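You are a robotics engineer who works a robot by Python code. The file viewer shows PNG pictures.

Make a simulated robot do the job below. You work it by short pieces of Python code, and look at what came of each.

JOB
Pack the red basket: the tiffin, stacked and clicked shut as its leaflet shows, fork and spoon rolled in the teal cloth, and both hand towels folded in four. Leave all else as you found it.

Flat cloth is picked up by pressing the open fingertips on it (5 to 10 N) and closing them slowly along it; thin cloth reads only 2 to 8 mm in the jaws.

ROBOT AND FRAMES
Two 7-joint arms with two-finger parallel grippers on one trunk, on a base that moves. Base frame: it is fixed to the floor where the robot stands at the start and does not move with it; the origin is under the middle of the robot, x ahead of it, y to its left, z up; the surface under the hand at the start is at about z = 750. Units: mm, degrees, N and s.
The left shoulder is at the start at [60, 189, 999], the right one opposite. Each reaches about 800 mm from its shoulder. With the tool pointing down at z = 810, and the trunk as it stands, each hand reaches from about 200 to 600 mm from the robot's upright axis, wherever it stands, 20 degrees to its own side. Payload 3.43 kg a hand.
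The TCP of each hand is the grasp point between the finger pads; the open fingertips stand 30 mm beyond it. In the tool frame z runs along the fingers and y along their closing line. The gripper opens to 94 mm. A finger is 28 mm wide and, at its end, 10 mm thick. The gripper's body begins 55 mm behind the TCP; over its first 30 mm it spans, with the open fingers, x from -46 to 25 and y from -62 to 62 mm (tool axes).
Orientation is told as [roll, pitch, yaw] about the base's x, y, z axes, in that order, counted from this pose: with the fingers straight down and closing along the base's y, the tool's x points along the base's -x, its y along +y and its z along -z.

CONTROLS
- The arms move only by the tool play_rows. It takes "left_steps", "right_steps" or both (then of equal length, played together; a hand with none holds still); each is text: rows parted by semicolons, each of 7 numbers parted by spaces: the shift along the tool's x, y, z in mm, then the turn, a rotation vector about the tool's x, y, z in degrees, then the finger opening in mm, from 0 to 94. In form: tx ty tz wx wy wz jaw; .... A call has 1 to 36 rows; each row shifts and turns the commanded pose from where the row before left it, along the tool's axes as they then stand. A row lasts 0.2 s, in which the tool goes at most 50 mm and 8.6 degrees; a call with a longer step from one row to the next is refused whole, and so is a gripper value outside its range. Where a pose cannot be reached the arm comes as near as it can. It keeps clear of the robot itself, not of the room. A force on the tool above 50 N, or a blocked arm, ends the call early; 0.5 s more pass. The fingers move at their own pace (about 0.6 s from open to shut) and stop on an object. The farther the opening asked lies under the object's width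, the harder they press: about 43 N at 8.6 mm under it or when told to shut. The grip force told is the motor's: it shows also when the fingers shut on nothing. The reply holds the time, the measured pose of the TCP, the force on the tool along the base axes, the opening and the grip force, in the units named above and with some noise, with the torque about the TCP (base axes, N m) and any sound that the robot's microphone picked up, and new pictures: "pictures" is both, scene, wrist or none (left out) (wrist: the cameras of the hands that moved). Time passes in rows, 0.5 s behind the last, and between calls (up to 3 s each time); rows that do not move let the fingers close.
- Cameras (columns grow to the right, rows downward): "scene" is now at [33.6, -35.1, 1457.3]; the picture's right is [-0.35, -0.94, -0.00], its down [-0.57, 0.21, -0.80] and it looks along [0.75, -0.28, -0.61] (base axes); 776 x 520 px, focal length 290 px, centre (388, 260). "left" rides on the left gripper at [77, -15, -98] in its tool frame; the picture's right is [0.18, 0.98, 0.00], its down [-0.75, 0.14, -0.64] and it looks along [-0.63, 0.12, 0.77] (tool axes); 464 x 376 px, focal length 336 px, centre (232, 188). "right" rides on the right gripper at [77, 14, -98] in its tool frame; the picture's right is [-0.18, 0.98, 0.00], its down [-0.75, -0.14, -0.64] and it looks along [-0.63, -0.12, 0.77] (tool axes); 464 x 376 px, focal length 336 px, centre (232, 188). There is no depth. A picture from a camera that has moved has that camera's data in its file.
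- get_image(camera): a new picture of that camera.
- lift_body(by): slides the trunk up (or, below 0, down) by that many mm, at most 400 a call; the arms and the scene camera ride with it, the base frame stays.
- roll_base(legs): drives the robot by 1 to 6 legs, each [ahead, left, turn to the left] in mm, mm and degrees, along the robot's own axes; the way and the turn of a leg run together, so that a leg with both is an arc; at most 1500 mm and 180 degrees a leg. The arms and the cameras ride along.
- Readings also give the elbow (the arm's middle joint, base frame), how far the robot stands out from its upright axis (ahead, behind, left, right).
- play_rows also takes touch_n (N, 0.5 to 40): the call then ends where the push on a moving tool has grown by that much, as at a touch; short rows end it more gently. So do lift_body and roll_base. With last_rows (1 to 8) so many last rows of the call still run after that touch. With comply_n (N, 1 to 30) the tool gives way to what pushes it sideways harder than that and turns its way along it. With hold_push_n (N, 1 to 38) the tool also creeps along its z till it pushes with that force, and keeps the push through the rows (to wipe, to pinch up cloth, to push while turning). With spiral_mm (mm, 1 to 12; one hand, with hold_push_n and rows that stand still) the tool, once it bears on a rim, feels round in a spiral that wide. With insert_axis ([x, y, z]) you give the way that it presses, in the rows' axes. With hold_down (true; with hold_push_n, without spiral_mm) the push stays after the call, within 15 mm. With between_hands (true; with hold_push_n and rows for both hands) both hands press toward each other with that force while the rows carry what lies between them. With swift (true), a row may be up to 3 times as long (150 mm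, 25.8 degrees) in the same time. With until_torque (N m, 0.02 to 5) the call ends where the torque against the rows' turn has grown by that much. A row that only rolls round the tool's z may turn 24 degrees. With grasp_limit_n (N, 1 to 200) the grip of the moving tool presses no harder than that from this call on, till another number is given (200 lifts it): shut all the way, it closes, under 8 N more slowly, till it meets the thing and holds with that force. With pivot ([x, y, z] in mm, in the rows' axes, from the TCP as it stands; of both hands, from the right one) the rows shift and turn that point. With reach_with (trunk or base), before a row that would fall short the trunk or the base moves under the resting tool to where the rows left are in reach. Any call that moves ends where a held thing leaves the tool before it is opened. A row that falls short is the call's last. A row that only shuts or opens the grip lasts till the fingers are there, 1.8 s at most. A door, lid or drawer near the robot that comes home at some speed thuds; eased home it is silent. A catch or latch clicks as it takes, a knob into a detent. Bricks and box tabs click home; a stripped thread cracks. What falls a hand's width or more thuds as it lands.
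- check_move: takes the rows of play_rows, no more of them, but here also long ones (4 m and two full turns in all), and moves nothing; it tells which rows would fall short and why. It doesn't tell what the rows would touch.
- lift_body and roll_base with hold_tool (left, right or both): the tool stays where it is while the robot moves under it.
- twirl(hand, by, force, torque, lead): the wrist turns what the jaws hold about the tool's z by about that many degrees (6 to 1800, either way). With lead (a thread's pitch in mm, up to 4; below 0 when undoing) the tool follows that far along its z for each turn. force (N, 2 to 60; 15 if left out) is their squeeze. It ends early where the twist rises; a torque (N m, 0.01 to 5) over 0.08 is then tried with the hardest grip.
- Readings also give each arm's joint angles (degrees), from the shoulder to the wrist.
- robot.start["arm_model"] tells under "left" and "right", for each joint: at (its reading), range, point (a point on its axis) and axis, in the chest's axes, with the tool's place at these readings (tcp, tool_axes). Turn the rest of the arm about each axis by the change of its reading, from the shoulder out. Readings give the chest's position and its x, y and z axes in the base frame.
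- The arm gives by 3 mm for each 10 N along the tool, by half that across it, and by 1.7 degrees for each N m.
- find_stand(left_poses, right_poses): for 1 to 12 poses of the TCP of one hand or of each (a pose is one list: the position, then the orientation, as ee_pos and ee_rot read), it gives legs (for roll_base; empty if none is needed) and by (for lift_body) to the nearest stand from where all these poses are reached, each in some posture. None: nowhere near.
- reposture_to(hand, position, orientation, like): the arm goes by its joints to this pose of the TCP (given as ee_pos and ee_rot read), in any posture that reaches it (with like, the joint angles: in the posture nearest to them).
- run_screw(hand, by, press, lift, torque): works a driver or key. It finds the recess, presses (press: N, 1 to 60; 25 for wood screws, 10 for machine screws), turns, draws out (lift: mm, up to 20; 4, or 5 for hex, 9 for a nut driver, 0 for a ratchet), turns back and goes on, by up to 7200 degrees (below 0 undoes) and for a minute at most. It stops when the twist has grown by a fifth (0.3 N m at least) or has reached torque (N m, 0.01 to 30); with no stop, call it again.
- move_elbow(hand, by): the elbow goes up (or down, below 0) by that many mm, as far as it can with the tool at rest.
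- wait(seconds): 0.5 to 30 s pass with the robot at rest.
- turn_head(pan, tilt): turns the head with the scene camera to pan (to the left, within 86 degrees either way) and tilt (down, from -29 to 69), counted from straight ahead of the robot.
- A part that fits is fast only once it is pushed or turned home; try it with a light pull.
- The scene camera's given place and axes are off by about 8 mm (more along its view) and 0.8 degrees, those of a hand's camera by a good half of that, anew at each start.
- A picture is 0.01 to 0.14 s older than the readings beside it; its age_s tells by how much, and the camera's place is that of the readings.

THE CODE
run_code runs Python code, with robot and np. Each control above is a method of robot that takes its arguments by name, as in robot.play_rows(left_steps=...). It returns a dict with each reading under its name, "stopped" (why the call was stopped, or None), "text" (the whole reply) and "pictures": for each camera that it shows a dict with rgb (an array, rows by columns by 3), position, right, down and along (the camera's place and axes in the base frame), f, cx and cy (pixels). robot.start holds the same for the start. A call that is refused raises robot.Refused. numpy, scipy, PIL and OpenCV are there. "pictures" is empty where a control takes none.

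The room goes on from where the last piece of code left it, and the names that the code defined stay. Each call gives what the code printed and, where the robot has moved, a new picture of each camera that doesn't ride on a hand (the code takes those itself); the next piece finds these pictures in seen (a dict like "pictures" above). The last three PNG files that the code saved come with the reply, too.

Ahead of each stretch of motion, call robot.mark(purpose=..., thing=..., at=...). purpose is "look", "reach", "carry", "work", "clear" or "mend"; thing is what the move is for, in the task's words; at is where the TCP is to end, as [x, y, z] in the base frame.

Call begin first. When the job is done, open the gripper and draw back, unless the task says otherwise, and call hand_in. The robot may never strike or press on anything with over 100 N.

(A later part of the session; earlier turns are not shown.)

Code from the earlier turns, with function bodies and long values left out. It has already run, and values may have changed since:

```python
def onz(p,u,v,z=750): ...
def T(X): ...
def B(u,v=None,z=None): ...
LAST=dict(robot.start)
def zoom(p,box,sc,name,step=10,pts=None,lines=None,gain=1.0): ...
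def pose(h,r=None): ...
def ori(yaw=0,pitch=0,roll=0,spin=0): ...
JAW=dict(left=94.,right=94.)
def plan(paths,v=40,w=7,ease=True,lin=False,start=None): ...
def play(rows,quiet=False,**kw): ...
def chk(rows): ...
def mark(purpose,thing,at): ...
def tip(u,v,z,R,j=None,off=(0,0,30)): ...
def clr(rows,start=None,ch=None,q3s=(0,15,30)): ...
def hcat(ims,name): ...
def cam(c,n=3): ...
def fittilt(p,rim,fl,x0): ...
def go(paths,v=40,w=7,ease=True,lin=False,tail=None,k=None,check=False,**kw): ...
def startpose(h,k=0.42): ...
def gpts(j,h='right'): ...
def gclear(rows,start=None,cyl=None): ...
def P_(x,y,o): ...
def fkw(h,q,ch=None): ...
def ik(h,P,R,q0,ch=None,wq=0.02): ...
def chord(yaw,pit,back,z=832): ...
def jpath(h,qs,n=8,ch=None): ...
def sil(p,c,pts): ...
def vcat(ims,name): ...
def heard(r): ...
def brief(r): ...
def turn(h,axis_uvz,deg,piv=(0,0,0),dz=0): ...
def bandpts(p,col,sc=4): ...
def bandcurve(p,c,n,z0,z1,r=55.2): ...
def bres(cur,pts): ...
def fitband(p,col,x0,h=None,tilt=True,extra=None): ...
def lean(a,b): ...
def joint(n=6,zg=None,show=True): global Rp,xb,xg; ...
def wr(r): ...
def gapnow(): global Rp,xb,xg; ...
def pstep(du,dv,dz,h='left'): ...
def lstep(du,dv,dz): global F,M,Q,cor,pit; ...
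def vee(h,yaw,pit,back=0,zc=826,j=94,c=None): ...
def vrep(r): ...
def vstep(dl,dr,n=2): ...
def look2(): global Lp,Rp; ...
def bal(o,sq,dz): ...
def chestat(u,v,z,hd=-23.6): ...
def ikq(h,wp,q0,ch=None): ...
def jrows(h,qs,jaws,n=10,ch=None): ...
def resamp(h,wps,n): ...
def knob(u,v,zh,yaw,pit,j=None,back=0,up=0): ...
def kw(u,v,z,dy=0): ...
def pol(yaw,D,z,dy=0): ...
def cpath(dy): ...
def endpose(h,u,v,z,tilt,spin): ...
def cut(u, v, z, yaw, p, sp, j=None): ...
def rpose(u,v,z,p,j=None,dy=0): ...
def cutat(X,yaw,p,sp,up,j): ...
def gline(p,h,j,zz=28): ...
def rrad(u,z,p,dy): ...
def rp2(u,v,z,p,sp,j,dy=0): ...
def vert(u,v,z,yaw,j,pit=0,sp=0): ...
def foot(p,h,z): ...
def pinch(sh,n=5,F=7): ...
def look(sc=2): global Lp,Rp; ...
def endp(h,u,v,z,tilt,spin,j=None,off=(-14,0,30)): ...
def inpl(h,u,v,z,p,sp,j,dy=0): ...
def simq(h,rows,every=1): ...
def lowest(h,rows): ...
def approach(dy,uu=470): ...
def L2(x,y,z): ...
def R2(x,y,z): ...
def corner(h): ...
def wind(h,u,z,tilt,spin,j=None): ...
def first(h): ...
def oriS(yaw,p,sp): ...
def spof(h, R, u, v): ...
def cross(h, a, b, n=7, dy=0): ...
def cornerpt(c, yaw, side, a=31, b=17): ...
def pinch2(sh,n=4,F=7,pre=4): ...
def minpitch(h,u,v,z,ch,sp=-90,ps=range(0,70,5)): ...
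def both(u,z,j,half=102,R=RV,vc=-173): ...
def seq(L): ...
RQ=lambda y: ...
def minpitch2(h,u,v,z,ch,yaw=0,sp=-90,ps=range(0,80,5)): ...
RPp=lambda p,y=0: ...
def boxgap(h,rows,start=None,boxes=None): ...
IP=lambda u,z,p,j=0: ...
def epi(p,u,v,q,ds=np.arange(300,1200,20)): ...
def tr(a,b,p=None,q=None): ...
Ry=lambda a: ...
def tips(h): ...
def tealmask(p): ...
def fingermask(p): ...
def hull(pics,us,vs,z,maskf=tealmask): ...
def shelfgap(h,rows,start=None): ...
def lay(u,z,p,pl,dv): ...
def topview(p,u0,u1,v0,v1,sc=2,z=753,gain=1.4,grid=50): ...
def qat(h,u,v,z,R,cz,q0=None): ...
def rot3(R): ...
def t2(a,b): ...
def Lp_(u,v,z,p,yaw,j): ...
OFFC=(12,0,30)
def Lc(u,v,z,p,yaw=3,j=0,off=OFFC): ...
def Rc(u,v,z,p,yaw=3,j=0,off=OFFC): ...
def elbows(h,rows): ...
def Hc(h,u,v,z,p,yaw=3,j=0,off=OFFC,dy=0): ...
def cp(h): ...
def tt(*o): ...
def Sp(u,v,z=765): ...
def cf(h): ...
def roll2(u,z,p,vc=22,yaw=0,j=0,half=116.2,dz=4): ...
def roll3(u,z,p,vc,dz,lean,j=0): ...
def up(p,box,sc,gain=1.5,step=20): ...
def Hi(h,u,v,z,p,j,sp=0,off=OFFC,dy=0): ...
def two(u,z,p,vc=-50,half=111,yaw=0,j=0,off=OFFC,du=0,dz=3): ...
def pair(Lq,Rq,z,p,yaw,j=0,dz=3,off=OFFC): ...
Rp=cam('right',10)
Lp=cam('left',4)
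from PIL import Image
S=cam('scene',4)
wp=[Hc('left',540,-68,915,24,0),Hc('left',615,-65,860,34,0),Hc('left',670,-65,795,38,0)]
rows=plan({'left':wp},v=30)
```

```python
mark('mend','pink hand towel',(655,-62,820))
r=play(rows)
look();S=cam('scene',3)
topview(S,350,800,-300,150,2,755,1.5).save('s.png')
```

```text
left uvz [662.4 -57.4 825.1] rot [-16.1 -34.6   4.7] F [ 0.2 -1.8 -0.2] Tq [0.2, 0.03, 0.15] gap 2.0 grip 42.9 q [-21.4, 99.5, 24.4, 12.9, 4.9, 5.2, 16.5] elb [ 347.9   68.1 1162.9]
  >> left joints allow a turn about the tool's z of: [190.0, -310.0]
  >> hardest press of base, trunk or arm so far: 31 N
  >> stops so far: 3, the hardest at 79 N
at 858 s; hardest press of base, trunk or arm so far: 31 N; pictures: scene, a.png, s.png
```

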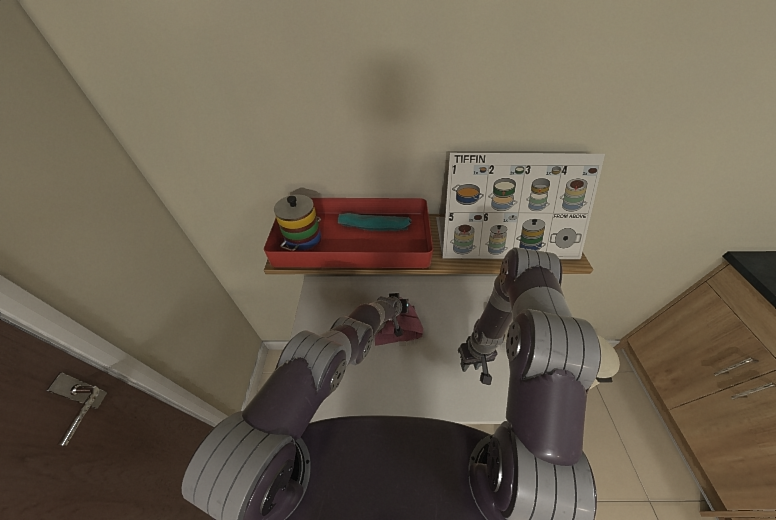

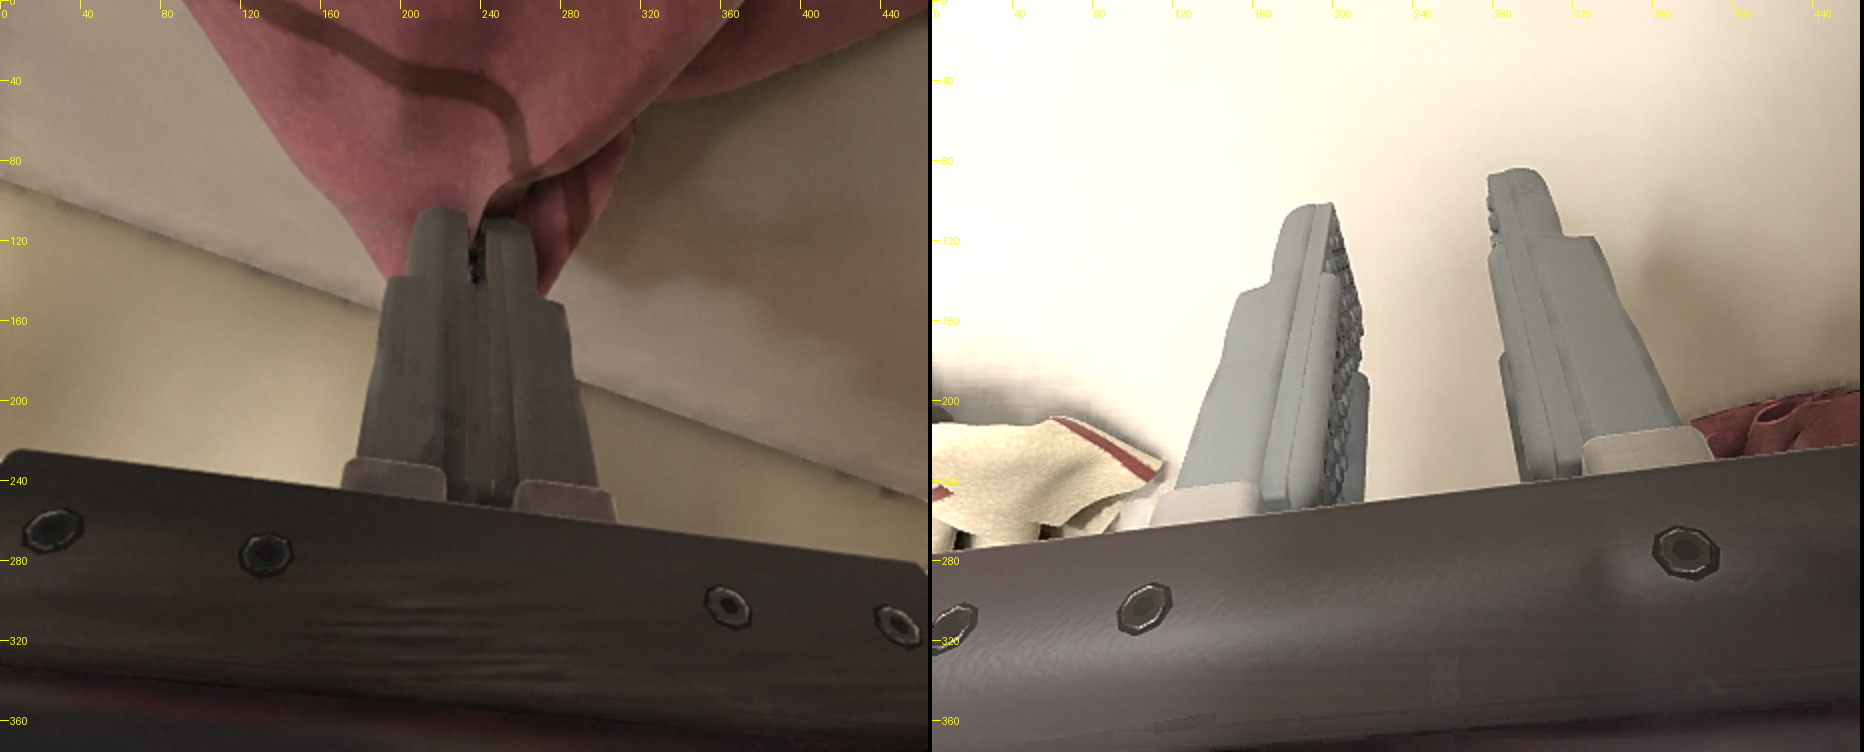

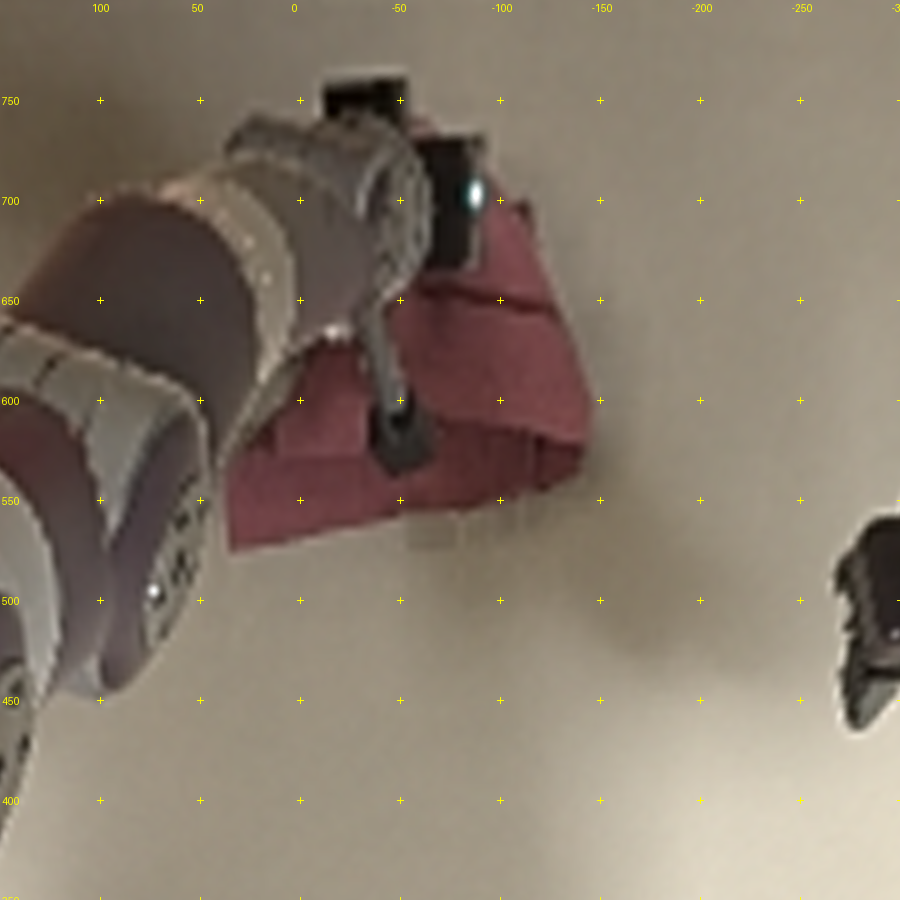

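```python
S=cam('scene',8)
hcat([zoom(S,(368,295,432,352),14,None,step=10,gain=2.0),zoom(Rp,(370,180,464,240),9,None,step=10,gain=1.8)],'a.png')
```

```text
at 858 s; hardest press of base, trunk or arm so far: 31 N; pictures: a.png
```

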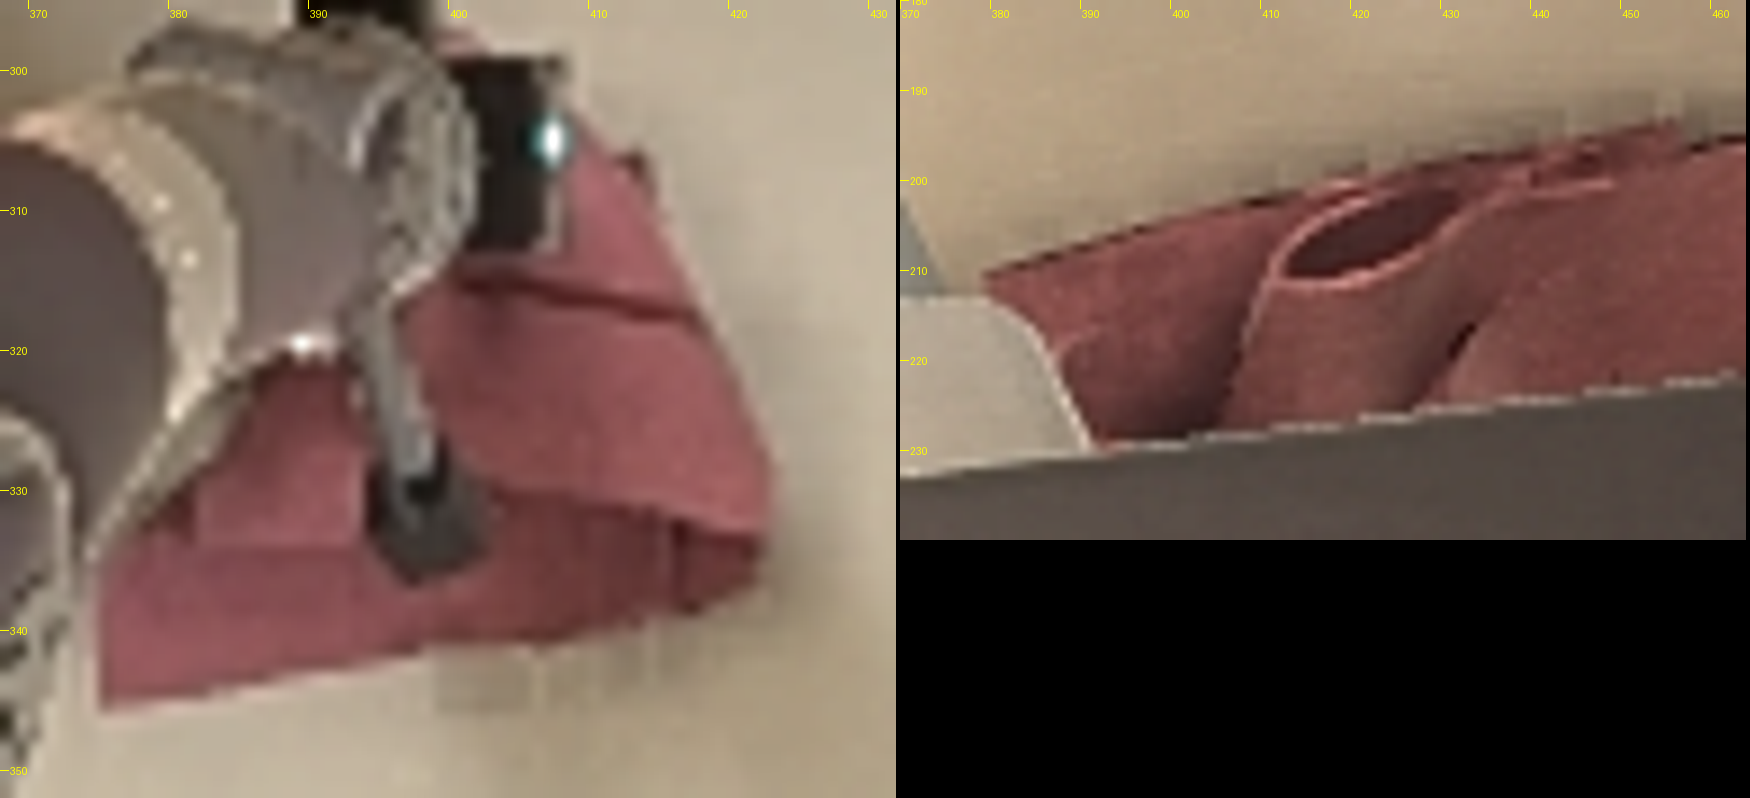

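```python
print(T(onz(Rp,379,210.5,754)),T(onz(S,422,336.5,754)),T(onz(S,375,345.7,755)))
Rr=ori(12,18,-10)
print('axis',T(Rr[:,2]*100), 'y',T(Rr[:,1]*100))
Rr=ori(12,18,10)
print('axis',T(Rr[:,2]*100), 'y',T(Rr[:,1]*100))
```

```text
[ 560.4 -144.8  754. ] [ 563.4 -141.3  754. ] [522.2  34.  755. ]
axis [ 33.4 -10.7 -93.7] y [-15.2  97.4 -16.5]
axis [ 26.2  23.3 -93.7] y [-25.7  95.2  16.5]
at 858 s; hardest press of base, trunk or arm so far: 31 N; pictures: none, as the robot has not moved
```

```python
Rr=ori(12,18,8)
wp=[tip(490,-175,815,ori(12,10,5),22,OFFC),tip(552,-128,785,Rr,22,OFFC)]
rows=plan({'right':wp},v=35)
clr(rows);shelfgap('right',rows['right']);lowest('right',rows['right']);c=chk(rows)
if 'every row' in c['text']:
    mark('reach','pink hand towel',(555,-135,815))
    r=play(rows);look()
```

```text
right clear min 64 at row 6 of 7, end 64; wrist dist max 499
right gap to shelf [120, 108, 96, 82, 70, 60, 57]
right lowest [845, 836, 826, 815, 803, 789, 782]
7 rows: every row is in reach
right uvz [ 555.1 -131.6  816.1] rot [  7.9 -17.8  12.1] F [-0.4  0.4  0.1] Tq [-0.07, -0.04, -0.03] gap 22.1 grip 0.0 q [-5.7, 94.7, -6.7, 81.3, -57.8, -11.7, 50.9] elb [ 413.9 -180.3 1271. ]
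  >> right joints allow a turn about the tool's z of: [120.0, -320.0]
  >> hardest press of base, trunk or arm so far: 31 N
  >> stops so far: 3, the hardest at 79 N
at 860 s; hardest press of base, trunk or arm so far: 31 N; pictures: scene, a.png
```

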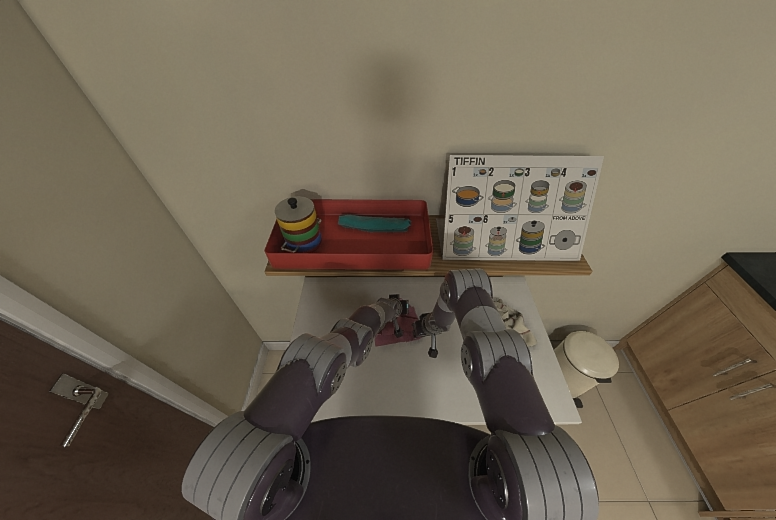

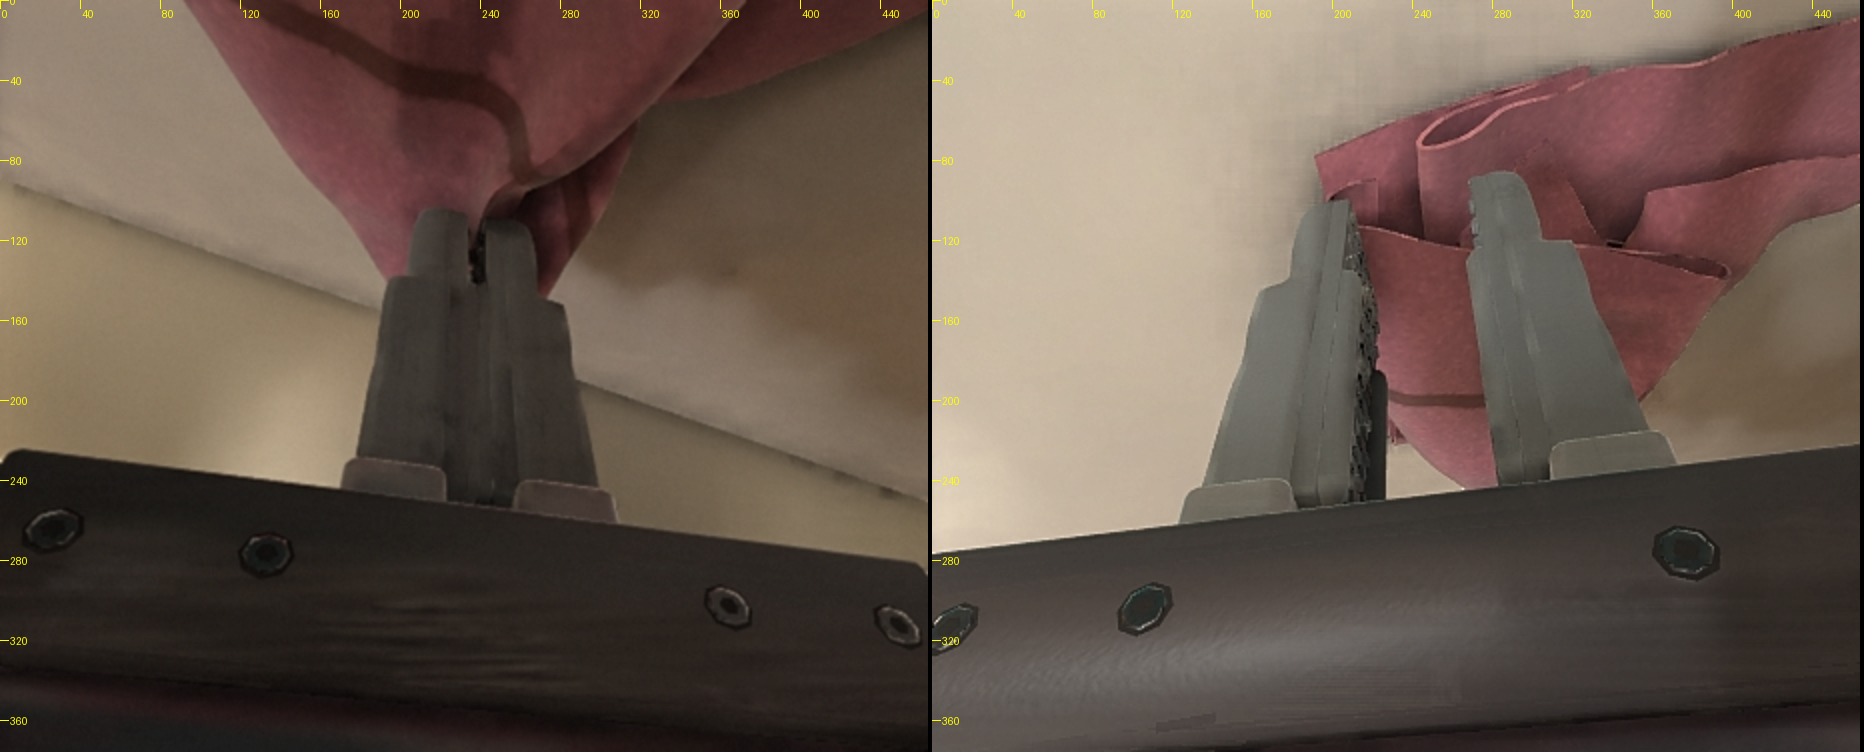

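```python
Rp=cam('right',6)
zoom(Rp,(170,10,420,160),6,'a.png',step=20,gain=1.5)
for q,z in [((191,78),754),((243,72),768),((328,33),756),((200,97),765),((222,89),765),((398,135),785),((215,113),775)]:
    print(q,T(onz(Rp,*q,z)))
```

```text
(191, 78) [ 565.5 -143.3  754. ]
(243, 72) [ 553.  -122.7  768. ]
(328, 33) [544.3 -82.8 756. ]
(200, 97) [ 567.6 -140.5  765. ]
(222, 89) [ 563.8 -130.6  765. ]
(398, 135) [583.3 -42.2 785. ]
(215, 113) [ 568.4 -135.2  775. ]
at 860 s; hardest press of base, trunk or arm so far: 31 N; pictures: a.png
```

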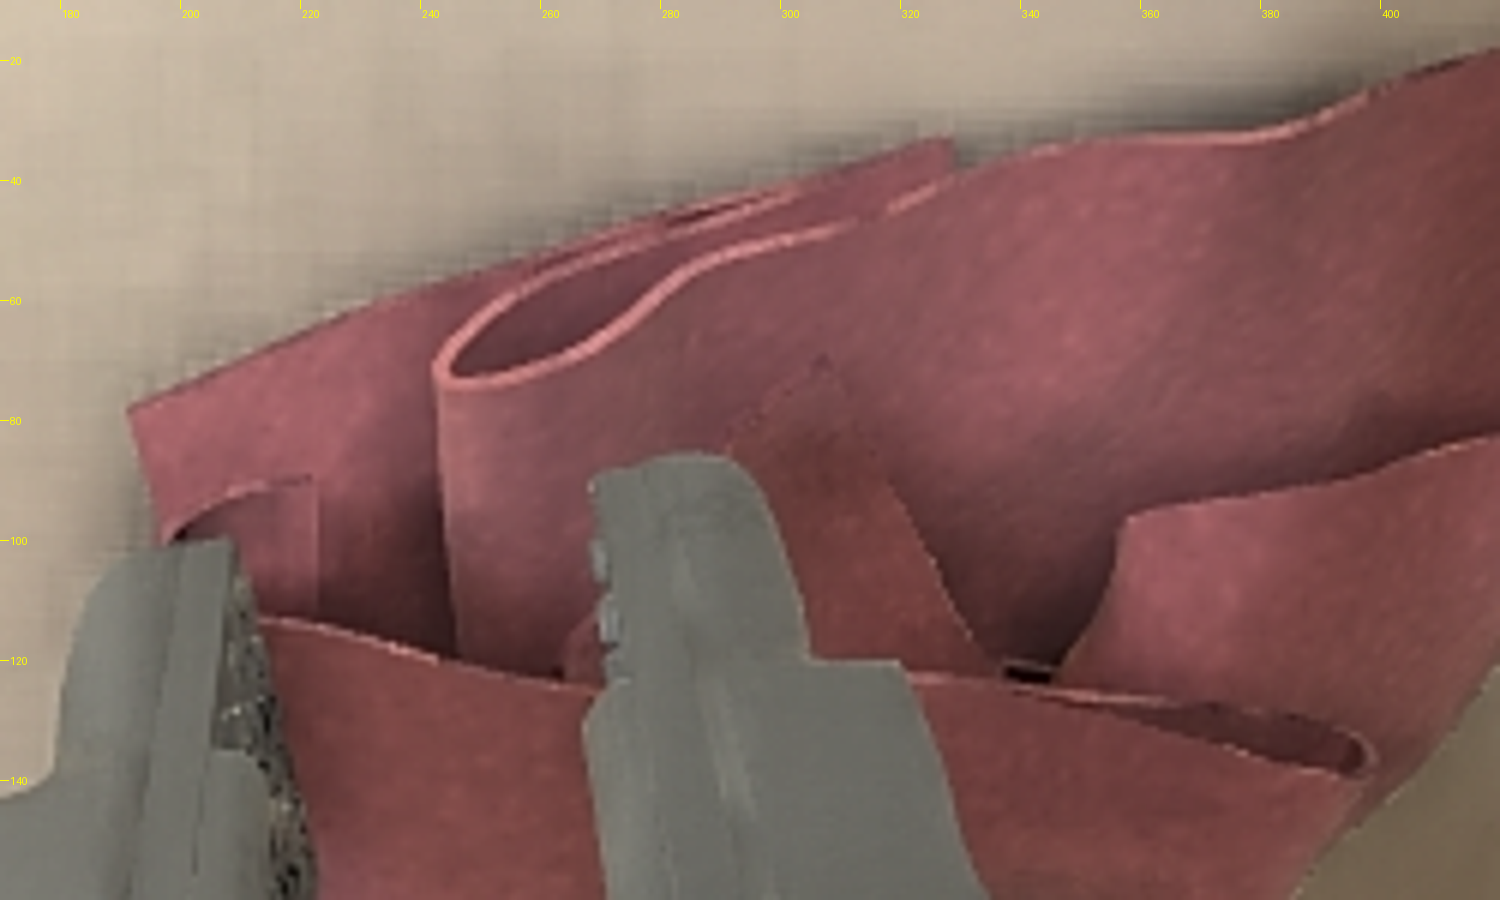

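```python
mark('work','pink hand towel',(563,-137,787))
Rr=ori(12,20,3)
r=go({'right':[tip(556,-134,768,Rr,0,OFFC),tip(561,-134,758,Rr,0,OFFC)]},v=12,quiet=True)
r=play({'right':[[0]*7]*3},hold_push_n=5,hold_down=True,quiet=True);brief(r);print(cp('right'))
Rp=cam('right',3);zoom(Rp,(120,10,420,200),4,'a.png',step=20,gain=1.5)
wp=[Hc('left',690,-35,805,42,0),Hc('left',705,0,790,42,0)]
rows=plan({'left':wp},v=25)
clr(rows);shelfgap('left',rows['left']);lowest('left',rows['left']);chk(rows)
```

```text
left [662.5 -57.7 825.2] F [ 0.2 -1.8 -0.2] Tq [0.2, 0.05, 0.15] gap 2.0 |  right [ 564.  -134.8  786.6] F [-0.2  0.5  0. ] Tq [-0.05, -0.02, -0.02] gap 0.0 |[] 
[ 562.6 -133.5  754.3]
left clear min 42 at row 2 of 5, end 49; wrist dist max 587
left gap to shelf [42, 42, 42, 44, 49]
left lowest [796, 801, 801, 793, 787]
5 rows: every row is in reach
at 862 s; hardest press of base, trunk or arm so far: 31 N; pictures: scene, a.png
```

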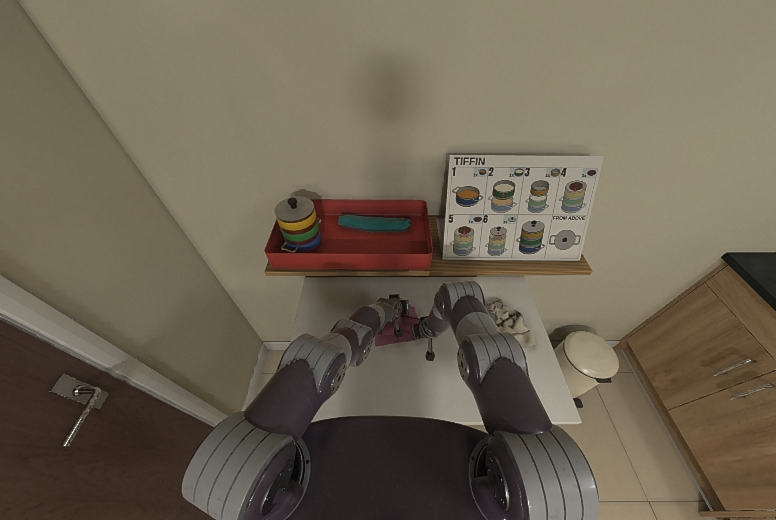

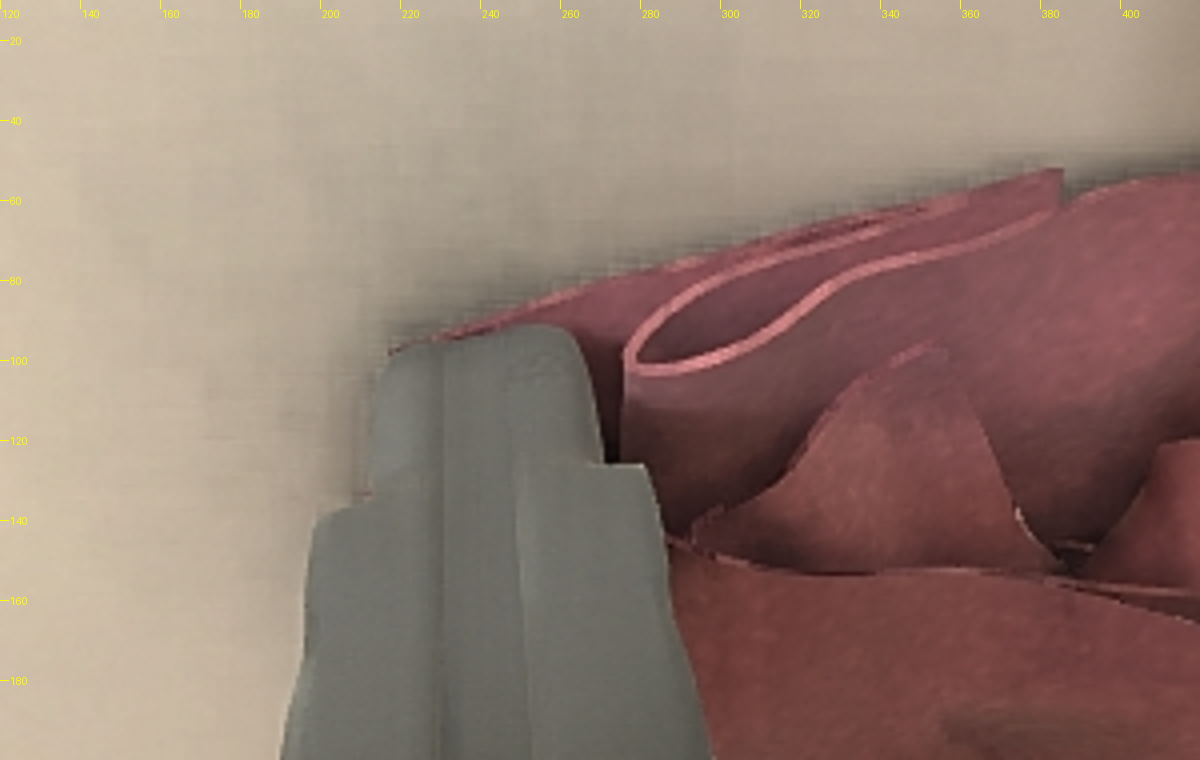

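```python
Rt=pose('right')[1].T
d=list(Rt@B(1.0,1.0,0))
r=play({'right':[d+[0,0,0,0]]+[[0]*7]*4},hold_push_n=5,hold_down=True,quiet=True);brief(r);print(cp('right'));print(r['text'][:1500])
```

```text
left [662.2 -57.6 825.4] F [ 0.3 -1.8 -0.2] Tq [0.2, 0.06, 0.16] gap 2.0 |  right [ 566.6 -134.1  785.8] F [-1.1 -0.1  4.1] Tq [-0.12, 0.01, -0.03] gap 0.0 |[] 
[ 565.2 -132.8  753.5]
time: 862.9
left_ee_pos: [583.8, -317.9, 825.4]
left_ee_rot: [-16.1, -34.6, -18.9]
left_ft_force: [-0.4, -1.8, -0.2]
left_mean force: [-0.47, -1.76, -0.18]
left_ft_torque: [0.21, -0.03, 0.16]
left_finger_gap: 2.0
left_gripper_force: 43.0
left_joint angles: [-21.4, 102.8, 20.9, 12.7, 4.0, 5.7, 17.3]
left_elbow: [345.0, -76.2, 1161.1]
right_ee_pos: [465.5, -349.7, 785.8]
right_ee_rot: [2.9, -19.9, -11.6]
right_ft_force: [-1.3, 0.4, 5.0]
right_mean force: [-1.04, 0.34, 4.11]
right_still pressing with: 5
right_ft_torque: [-0.1, 0.06, -0.03]
right_finger_gap: 0.0
right_gripper_force: 33.7
right_joint angles: [-7.6, 99.2, -2.9, 70.8, -33.0, -8.1, 28.4]
right_elbow: [302.8, -317.8, 1236.0]
right joints allow a turn about the tool's z of: [140.0, -330.0]
trunk travel left (down, up): [-885.0, 105.0]
robot x, y, heading: [23.1, -35.2, -24.0]
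stands out: [650.0, 250.0, 270.0, 260.0]
chest position: [28.2, -36.7, 1312.5]
chest axes: [[0.9152, -0.4029, -0.002], [0.4029, 0.9152, 0.0004], [0.0016, -0.0011, 1.0]]
head pan, tilt: [-0.1, 48.0]
hardest press of base, trunk or arm so far: 31 N
stops so far: 3, the hardest at 79 N
at 863 s; hardest press of base, trunk or arm so far: 31 N; pictures: scene
```

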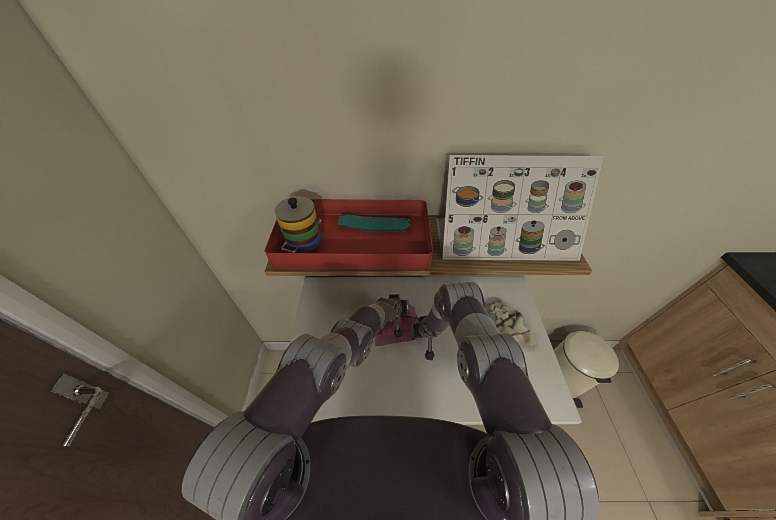

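```python
print(cp('left'),cp('right'),JAW)
wp=[Hc('left',690,-35,805,42,0),Hc('left',705,0,790,42,0)]
mark('mend','pink hand towel',(695,5,820))
r=go({'left':wp},v=25,check=True,quiet=True);brief(r)
look();S=cam('scene',3)
topview(S,400,800,-250,150,2,755,1.5).save('s.png')
```

```text
[669.4 -65.3 794.9] [ 565.2 -132.8  753.5] {'left': np.float64(0.0), 'right': 0}
left clear min 42 at row 2 of 5, end 49; wrist dist max 587
  left [694.5   6.8 820.3] F [ 0.  -2.3 -0.4] Tq [0.2, 0.04, 0.2] gap 2.0 |  right [ 566.8 -134.   785.8] F [-1.3  0.6  5.2] Tq [-0.05, -0.02, -0.03] gap 0.0 |[]
at 865 s; hardest press of base, trunk or arm so far: 31 N; pictures: scene, a.png, s.png
```

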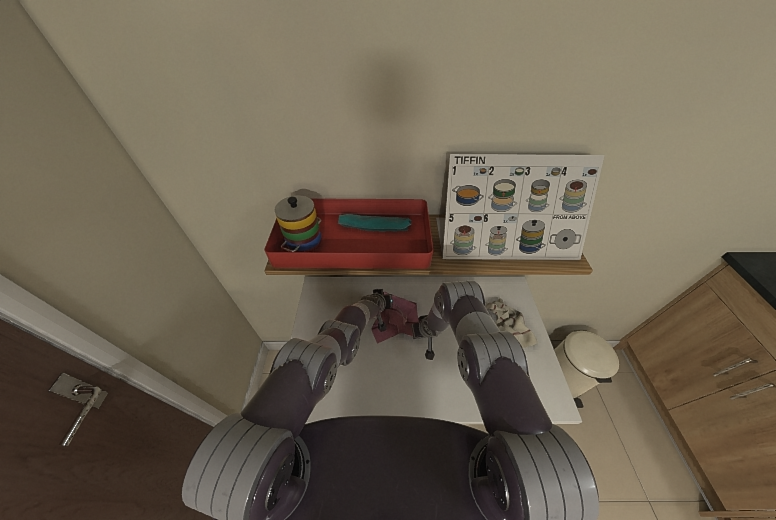

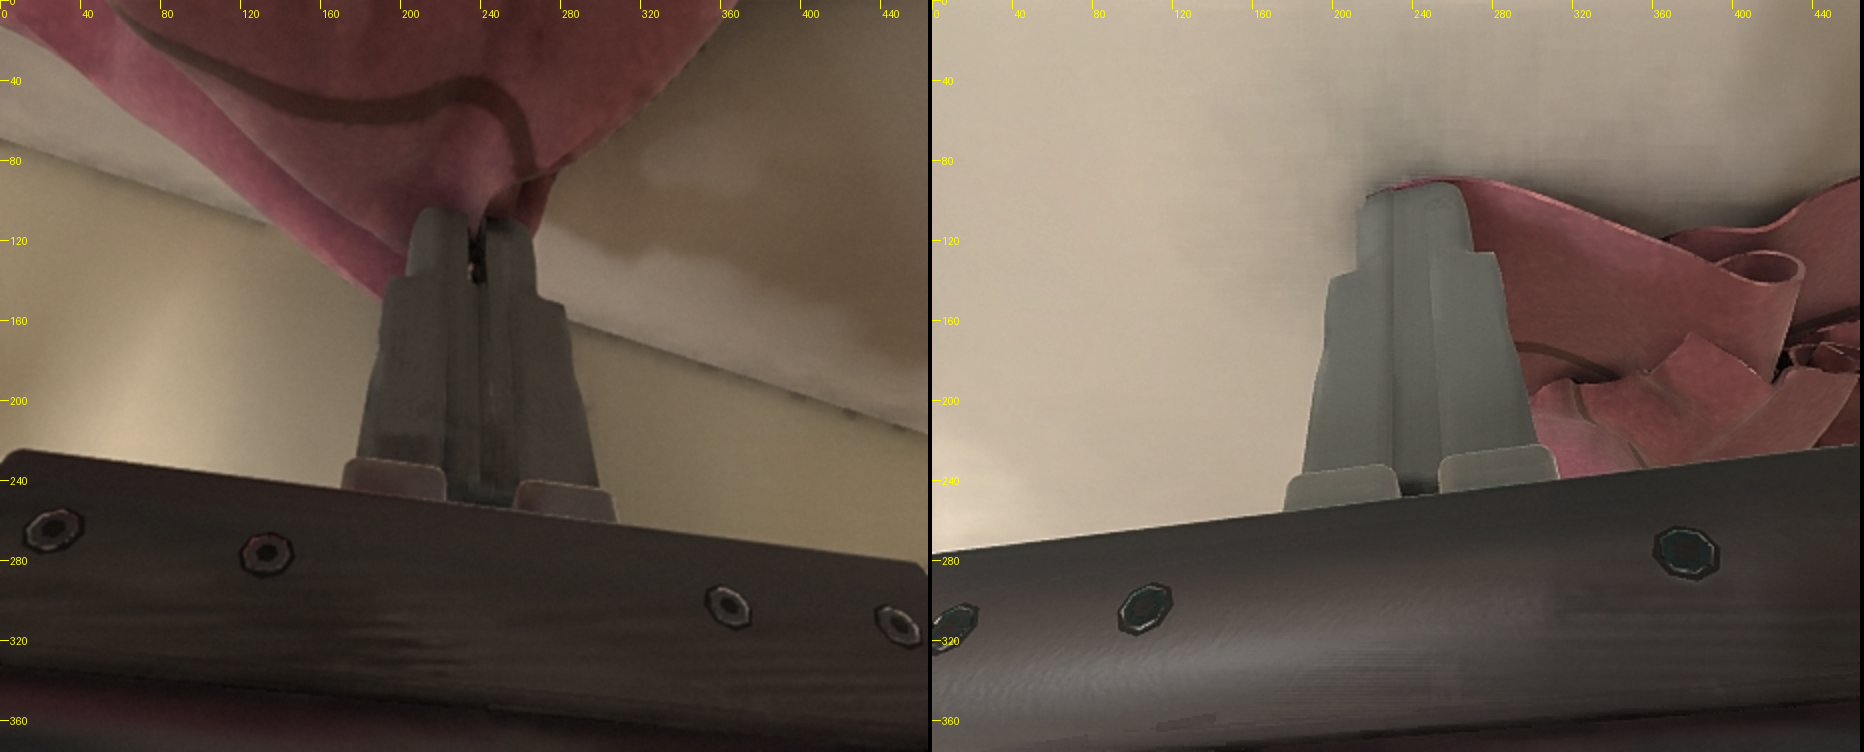

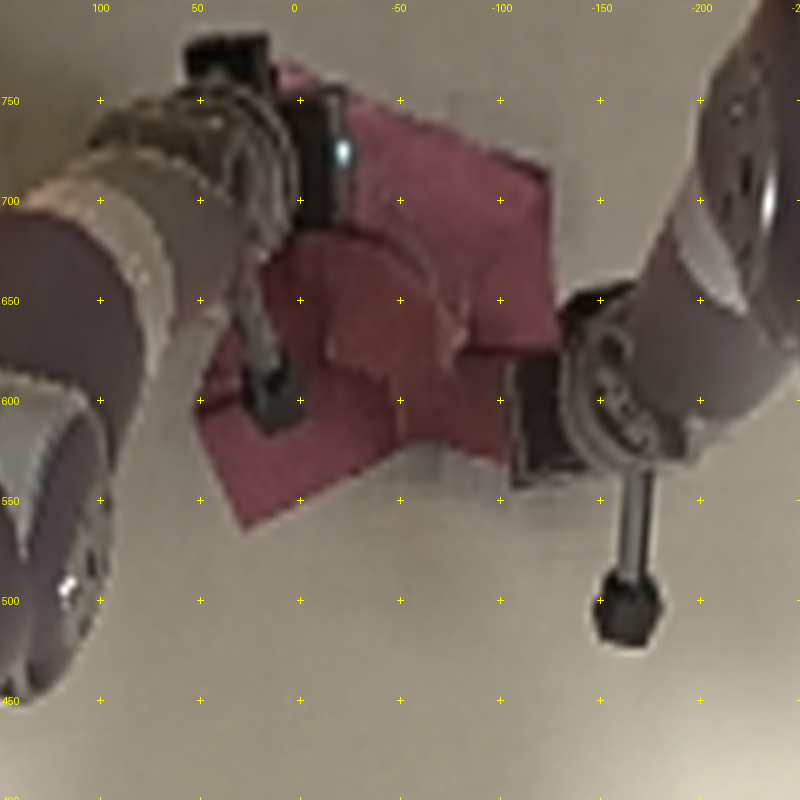

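```python
wp=[Hc('left',703,0,795,42,0,24),Hc('left',650,15,830,34,5,24),tip(575,15,815,ori(10,18),23,OFFC),tip(552,5,785,ori(20,13),22,OFFC)]
rows=plan({'left':wp},v=[5,35,35,30])
clr(rows);shelfgap('left',rows['left']);lowest('left',rows['left']);simq('left',rows['left']);c=chk(rows)
if 'every row' in c['text']:
    mark('reach','pink hand towel',(557,3,815))
    r=play(rows,quiet=True);brief(r);look()
    topview(Lp,480,660,-100,100,4,758,1.5,grid=20).save('s.png')
```

```text
left clear min 28 at row 2 of 9, end 56; wrist dist max 584
left gap to shelf [48, 37, 32, 36, 39, 42, 38, 35, 35]
left lowest [788, 795, 818, 825, 822, 818, 811, 795, 784]
left [[6, 2, 10], [6, 2, 10], [-4, -4, 22], [11, -6, 10], [40, -7, -16], [83, -8, -56], [120, -11, -88], [136, -13, -98], [144, -15, -102]] [-23, 99, -11, 70, 144, -15, -102]
9 rows: every row is in reach
  left [556.4   6.  816.5] F [ 0.2 -0.4  0. ] Tq [0.02, 0.05, 0.02] gap 23.8 |  right [ 566.4 -133.9  785.8] F [0.1 1.3 5.8] Tq [-0.09, -0.03, -0.04] gap 0.0 |[]
at 867 s; hardest press of base, trunk or arm so far: 31 N; pictures: scene, a.png, s.png
```

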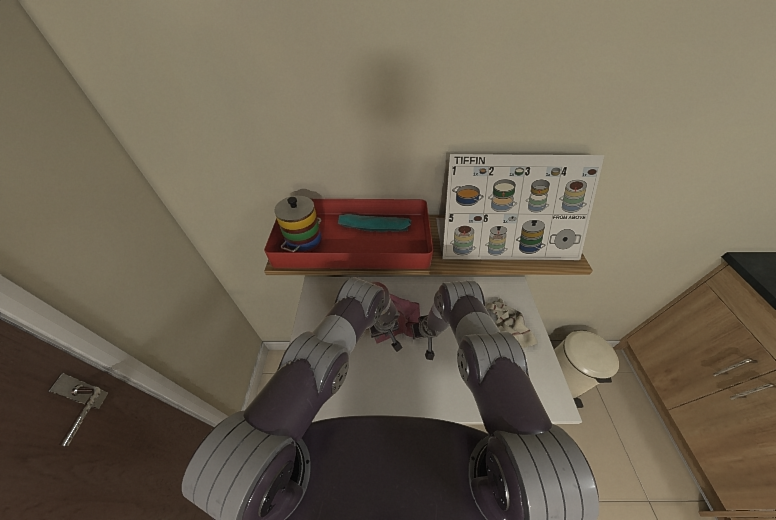

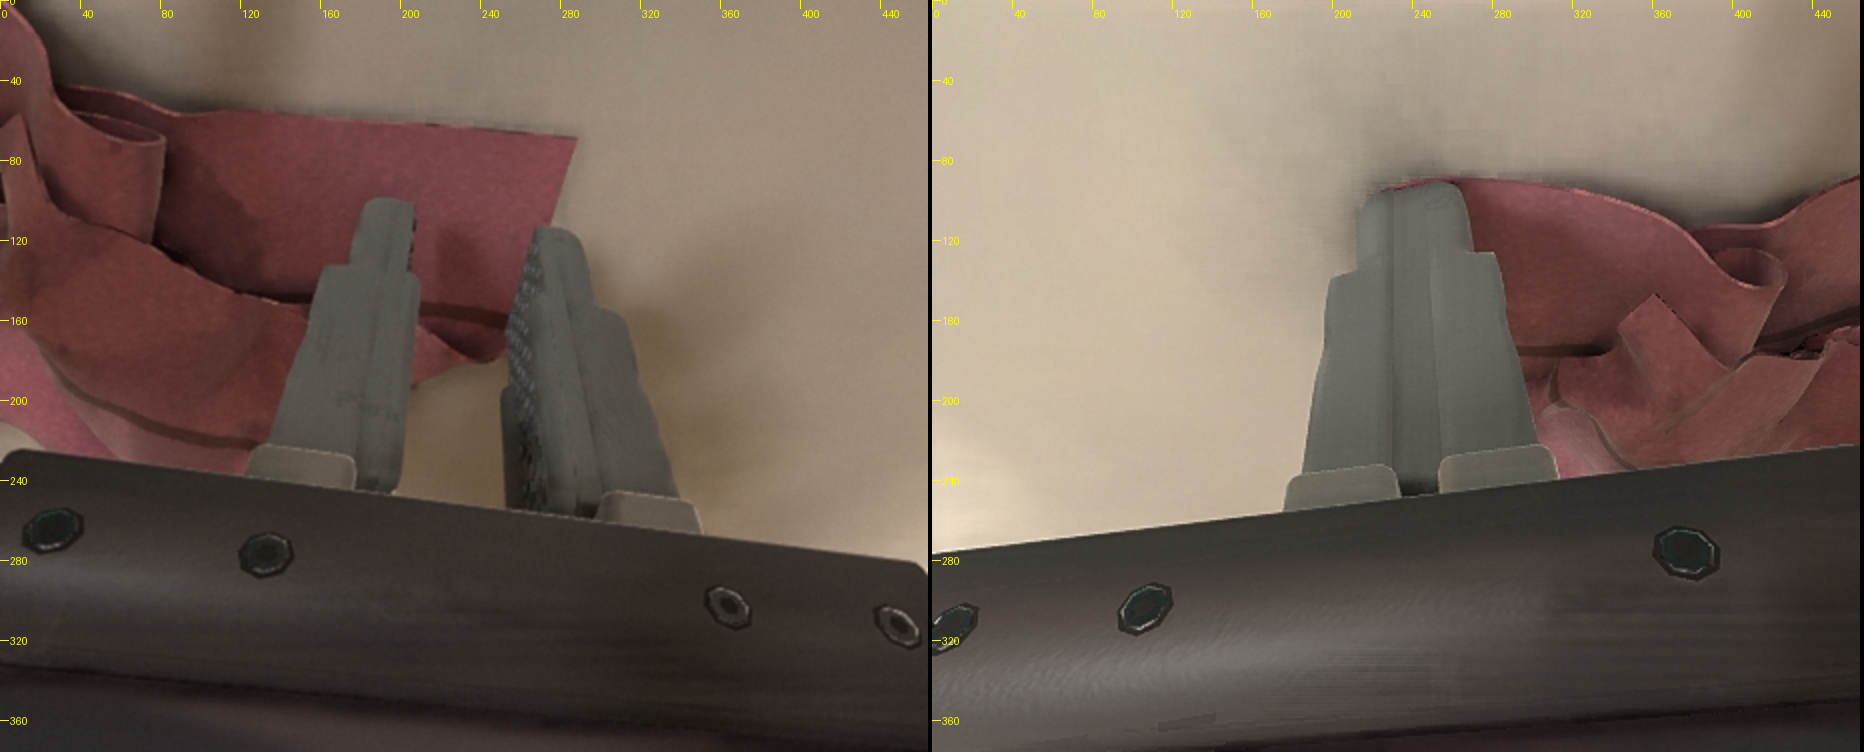

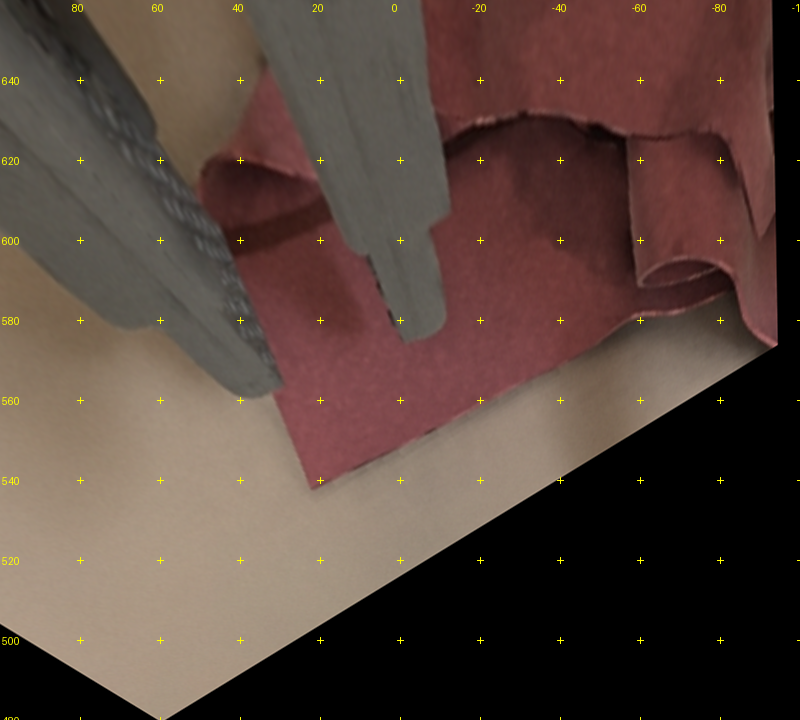

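```python
print(LAST['left_joint angles'],LAST['right_joint angles'],LAST['chest position'])
r=go({'left':[tip(556,4,761,ori(22,13),23,OFFC)]},v=15,quiet=True)
mark('work','pink hand towel',(562,6,790))
r=pinch2({'left':(0,0)},n=2,pre=3,F=7);brief(r);print(cp('left'),cp('right'))
print([l for l in r['text'].split('\n') if 'still' in l or 'joint angles' in l])
look()
```

```text
[-23.0, 100.0, -12.7, 70.9, 143.8, -15.1, -102.4] [-7.6, 98.2, -1.8, 71.0, -32.4, -8.4, 27.8] [28.1, -36.4, 1310.0]
  left [562.6   6.1 788.9] F [ 0.2 -0.5  5.4] Tq [0.01, 0.09, -0.01] gap 1.7 |  right [ 566.3 -133.9  785.8] F [0.2 1.3 5.5] Tq [-0.09, -0.03, -0.04] gap 0.0 |[] 
[558.3   4.1 756.9] [ 564.9 -132.6  753.5]
['left_joint angles: [-22.8, 106.8, -13.2, 61.2, 148.6, -17.7, -105.6]', 'right_still pressing with: 5', 'right_joint angles: [-7.6, 98.3, -1.9, 70.9, -32.6, -8.4, 27.9]']
at 871 s; hardest press of base, trunk or arm so far: 31 N; pictures: scene, a.png
```

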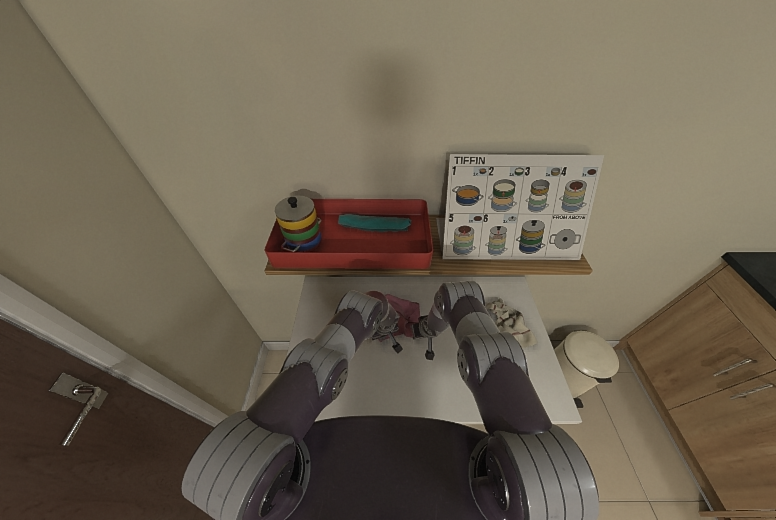

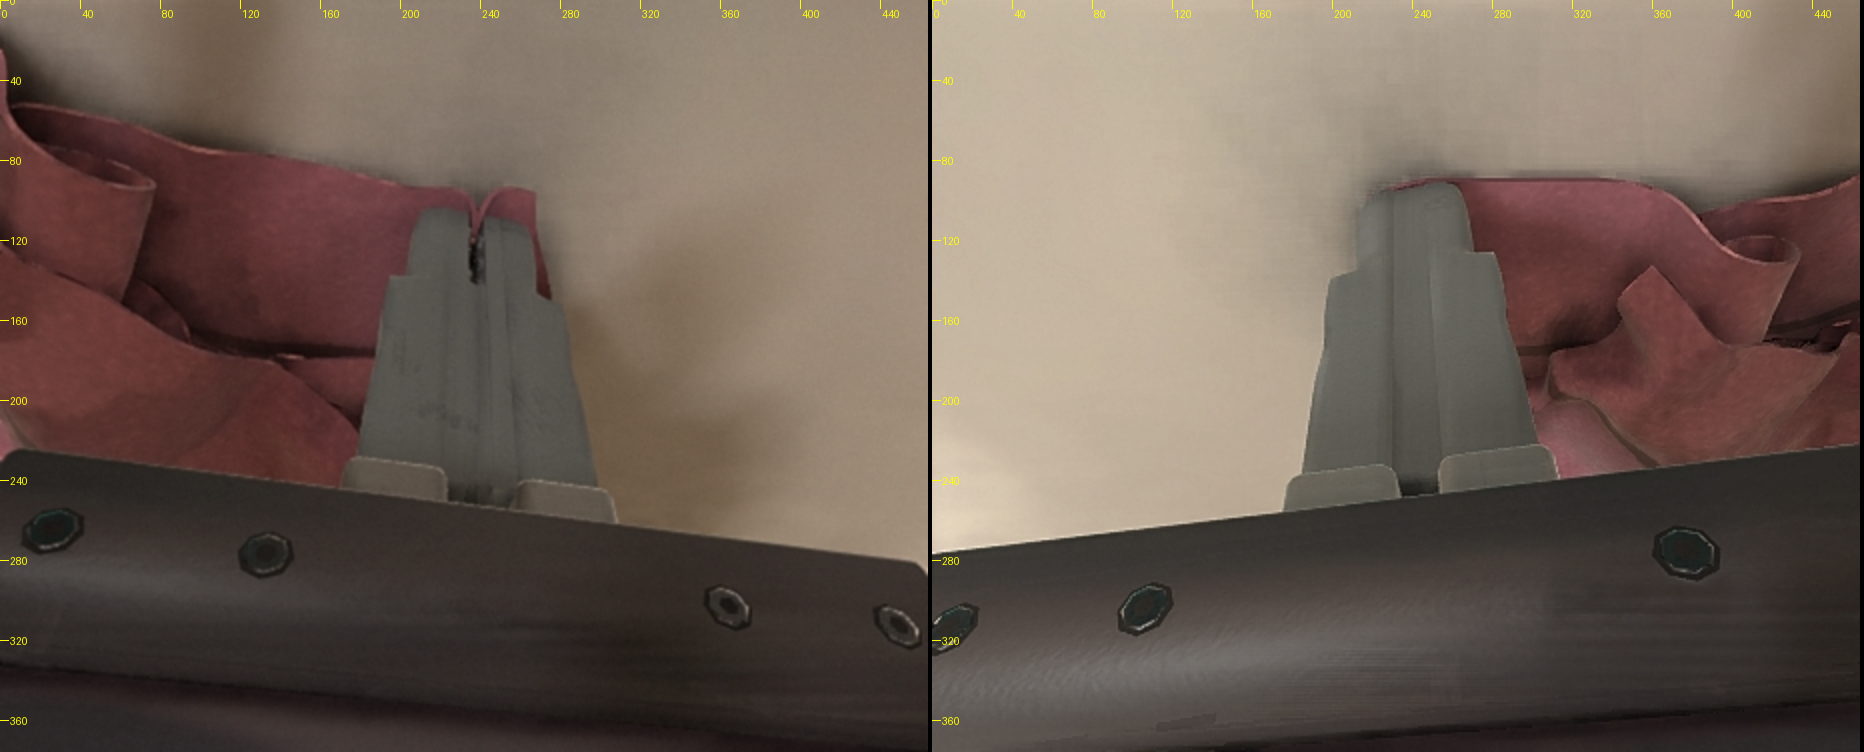

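```python
mark('work','pink hand towel',(556,82,795))
r=go({'left':[tip(554,25,766,ori(17,13),0,OFFC),tip(550,82,764,ori(8,13),0,OFFC)]},v=22,k=1,check=True,quiet=True);brief(r);print(LAST['left_joint angles'])
look();topview(Rp,480,660,-180,20,4,755,1.5,grid=20).save('s.png')
```

```text
left clear min 61 at row 1 of 5, end 62; wrist dist max 551
  left [554.2  82.8 794.7] F [ 0.3 -0.6 -0.3] Tq [0.05, 0.03, 0.05] gap 1.7 |  right [ 566.4 -133.9  785.8] F [-0.4  1.1  6.1] Tq [-0.09, -0.0, -0.04] gap 0.0 |[] 
[-12.5, 98.5, -7.0, 73.3, 122.6, -5.9, -102.7]
at 872 s; hardest press of base, trunk or arm so far: 31 N; pictures: scene, a.png, s.png
```

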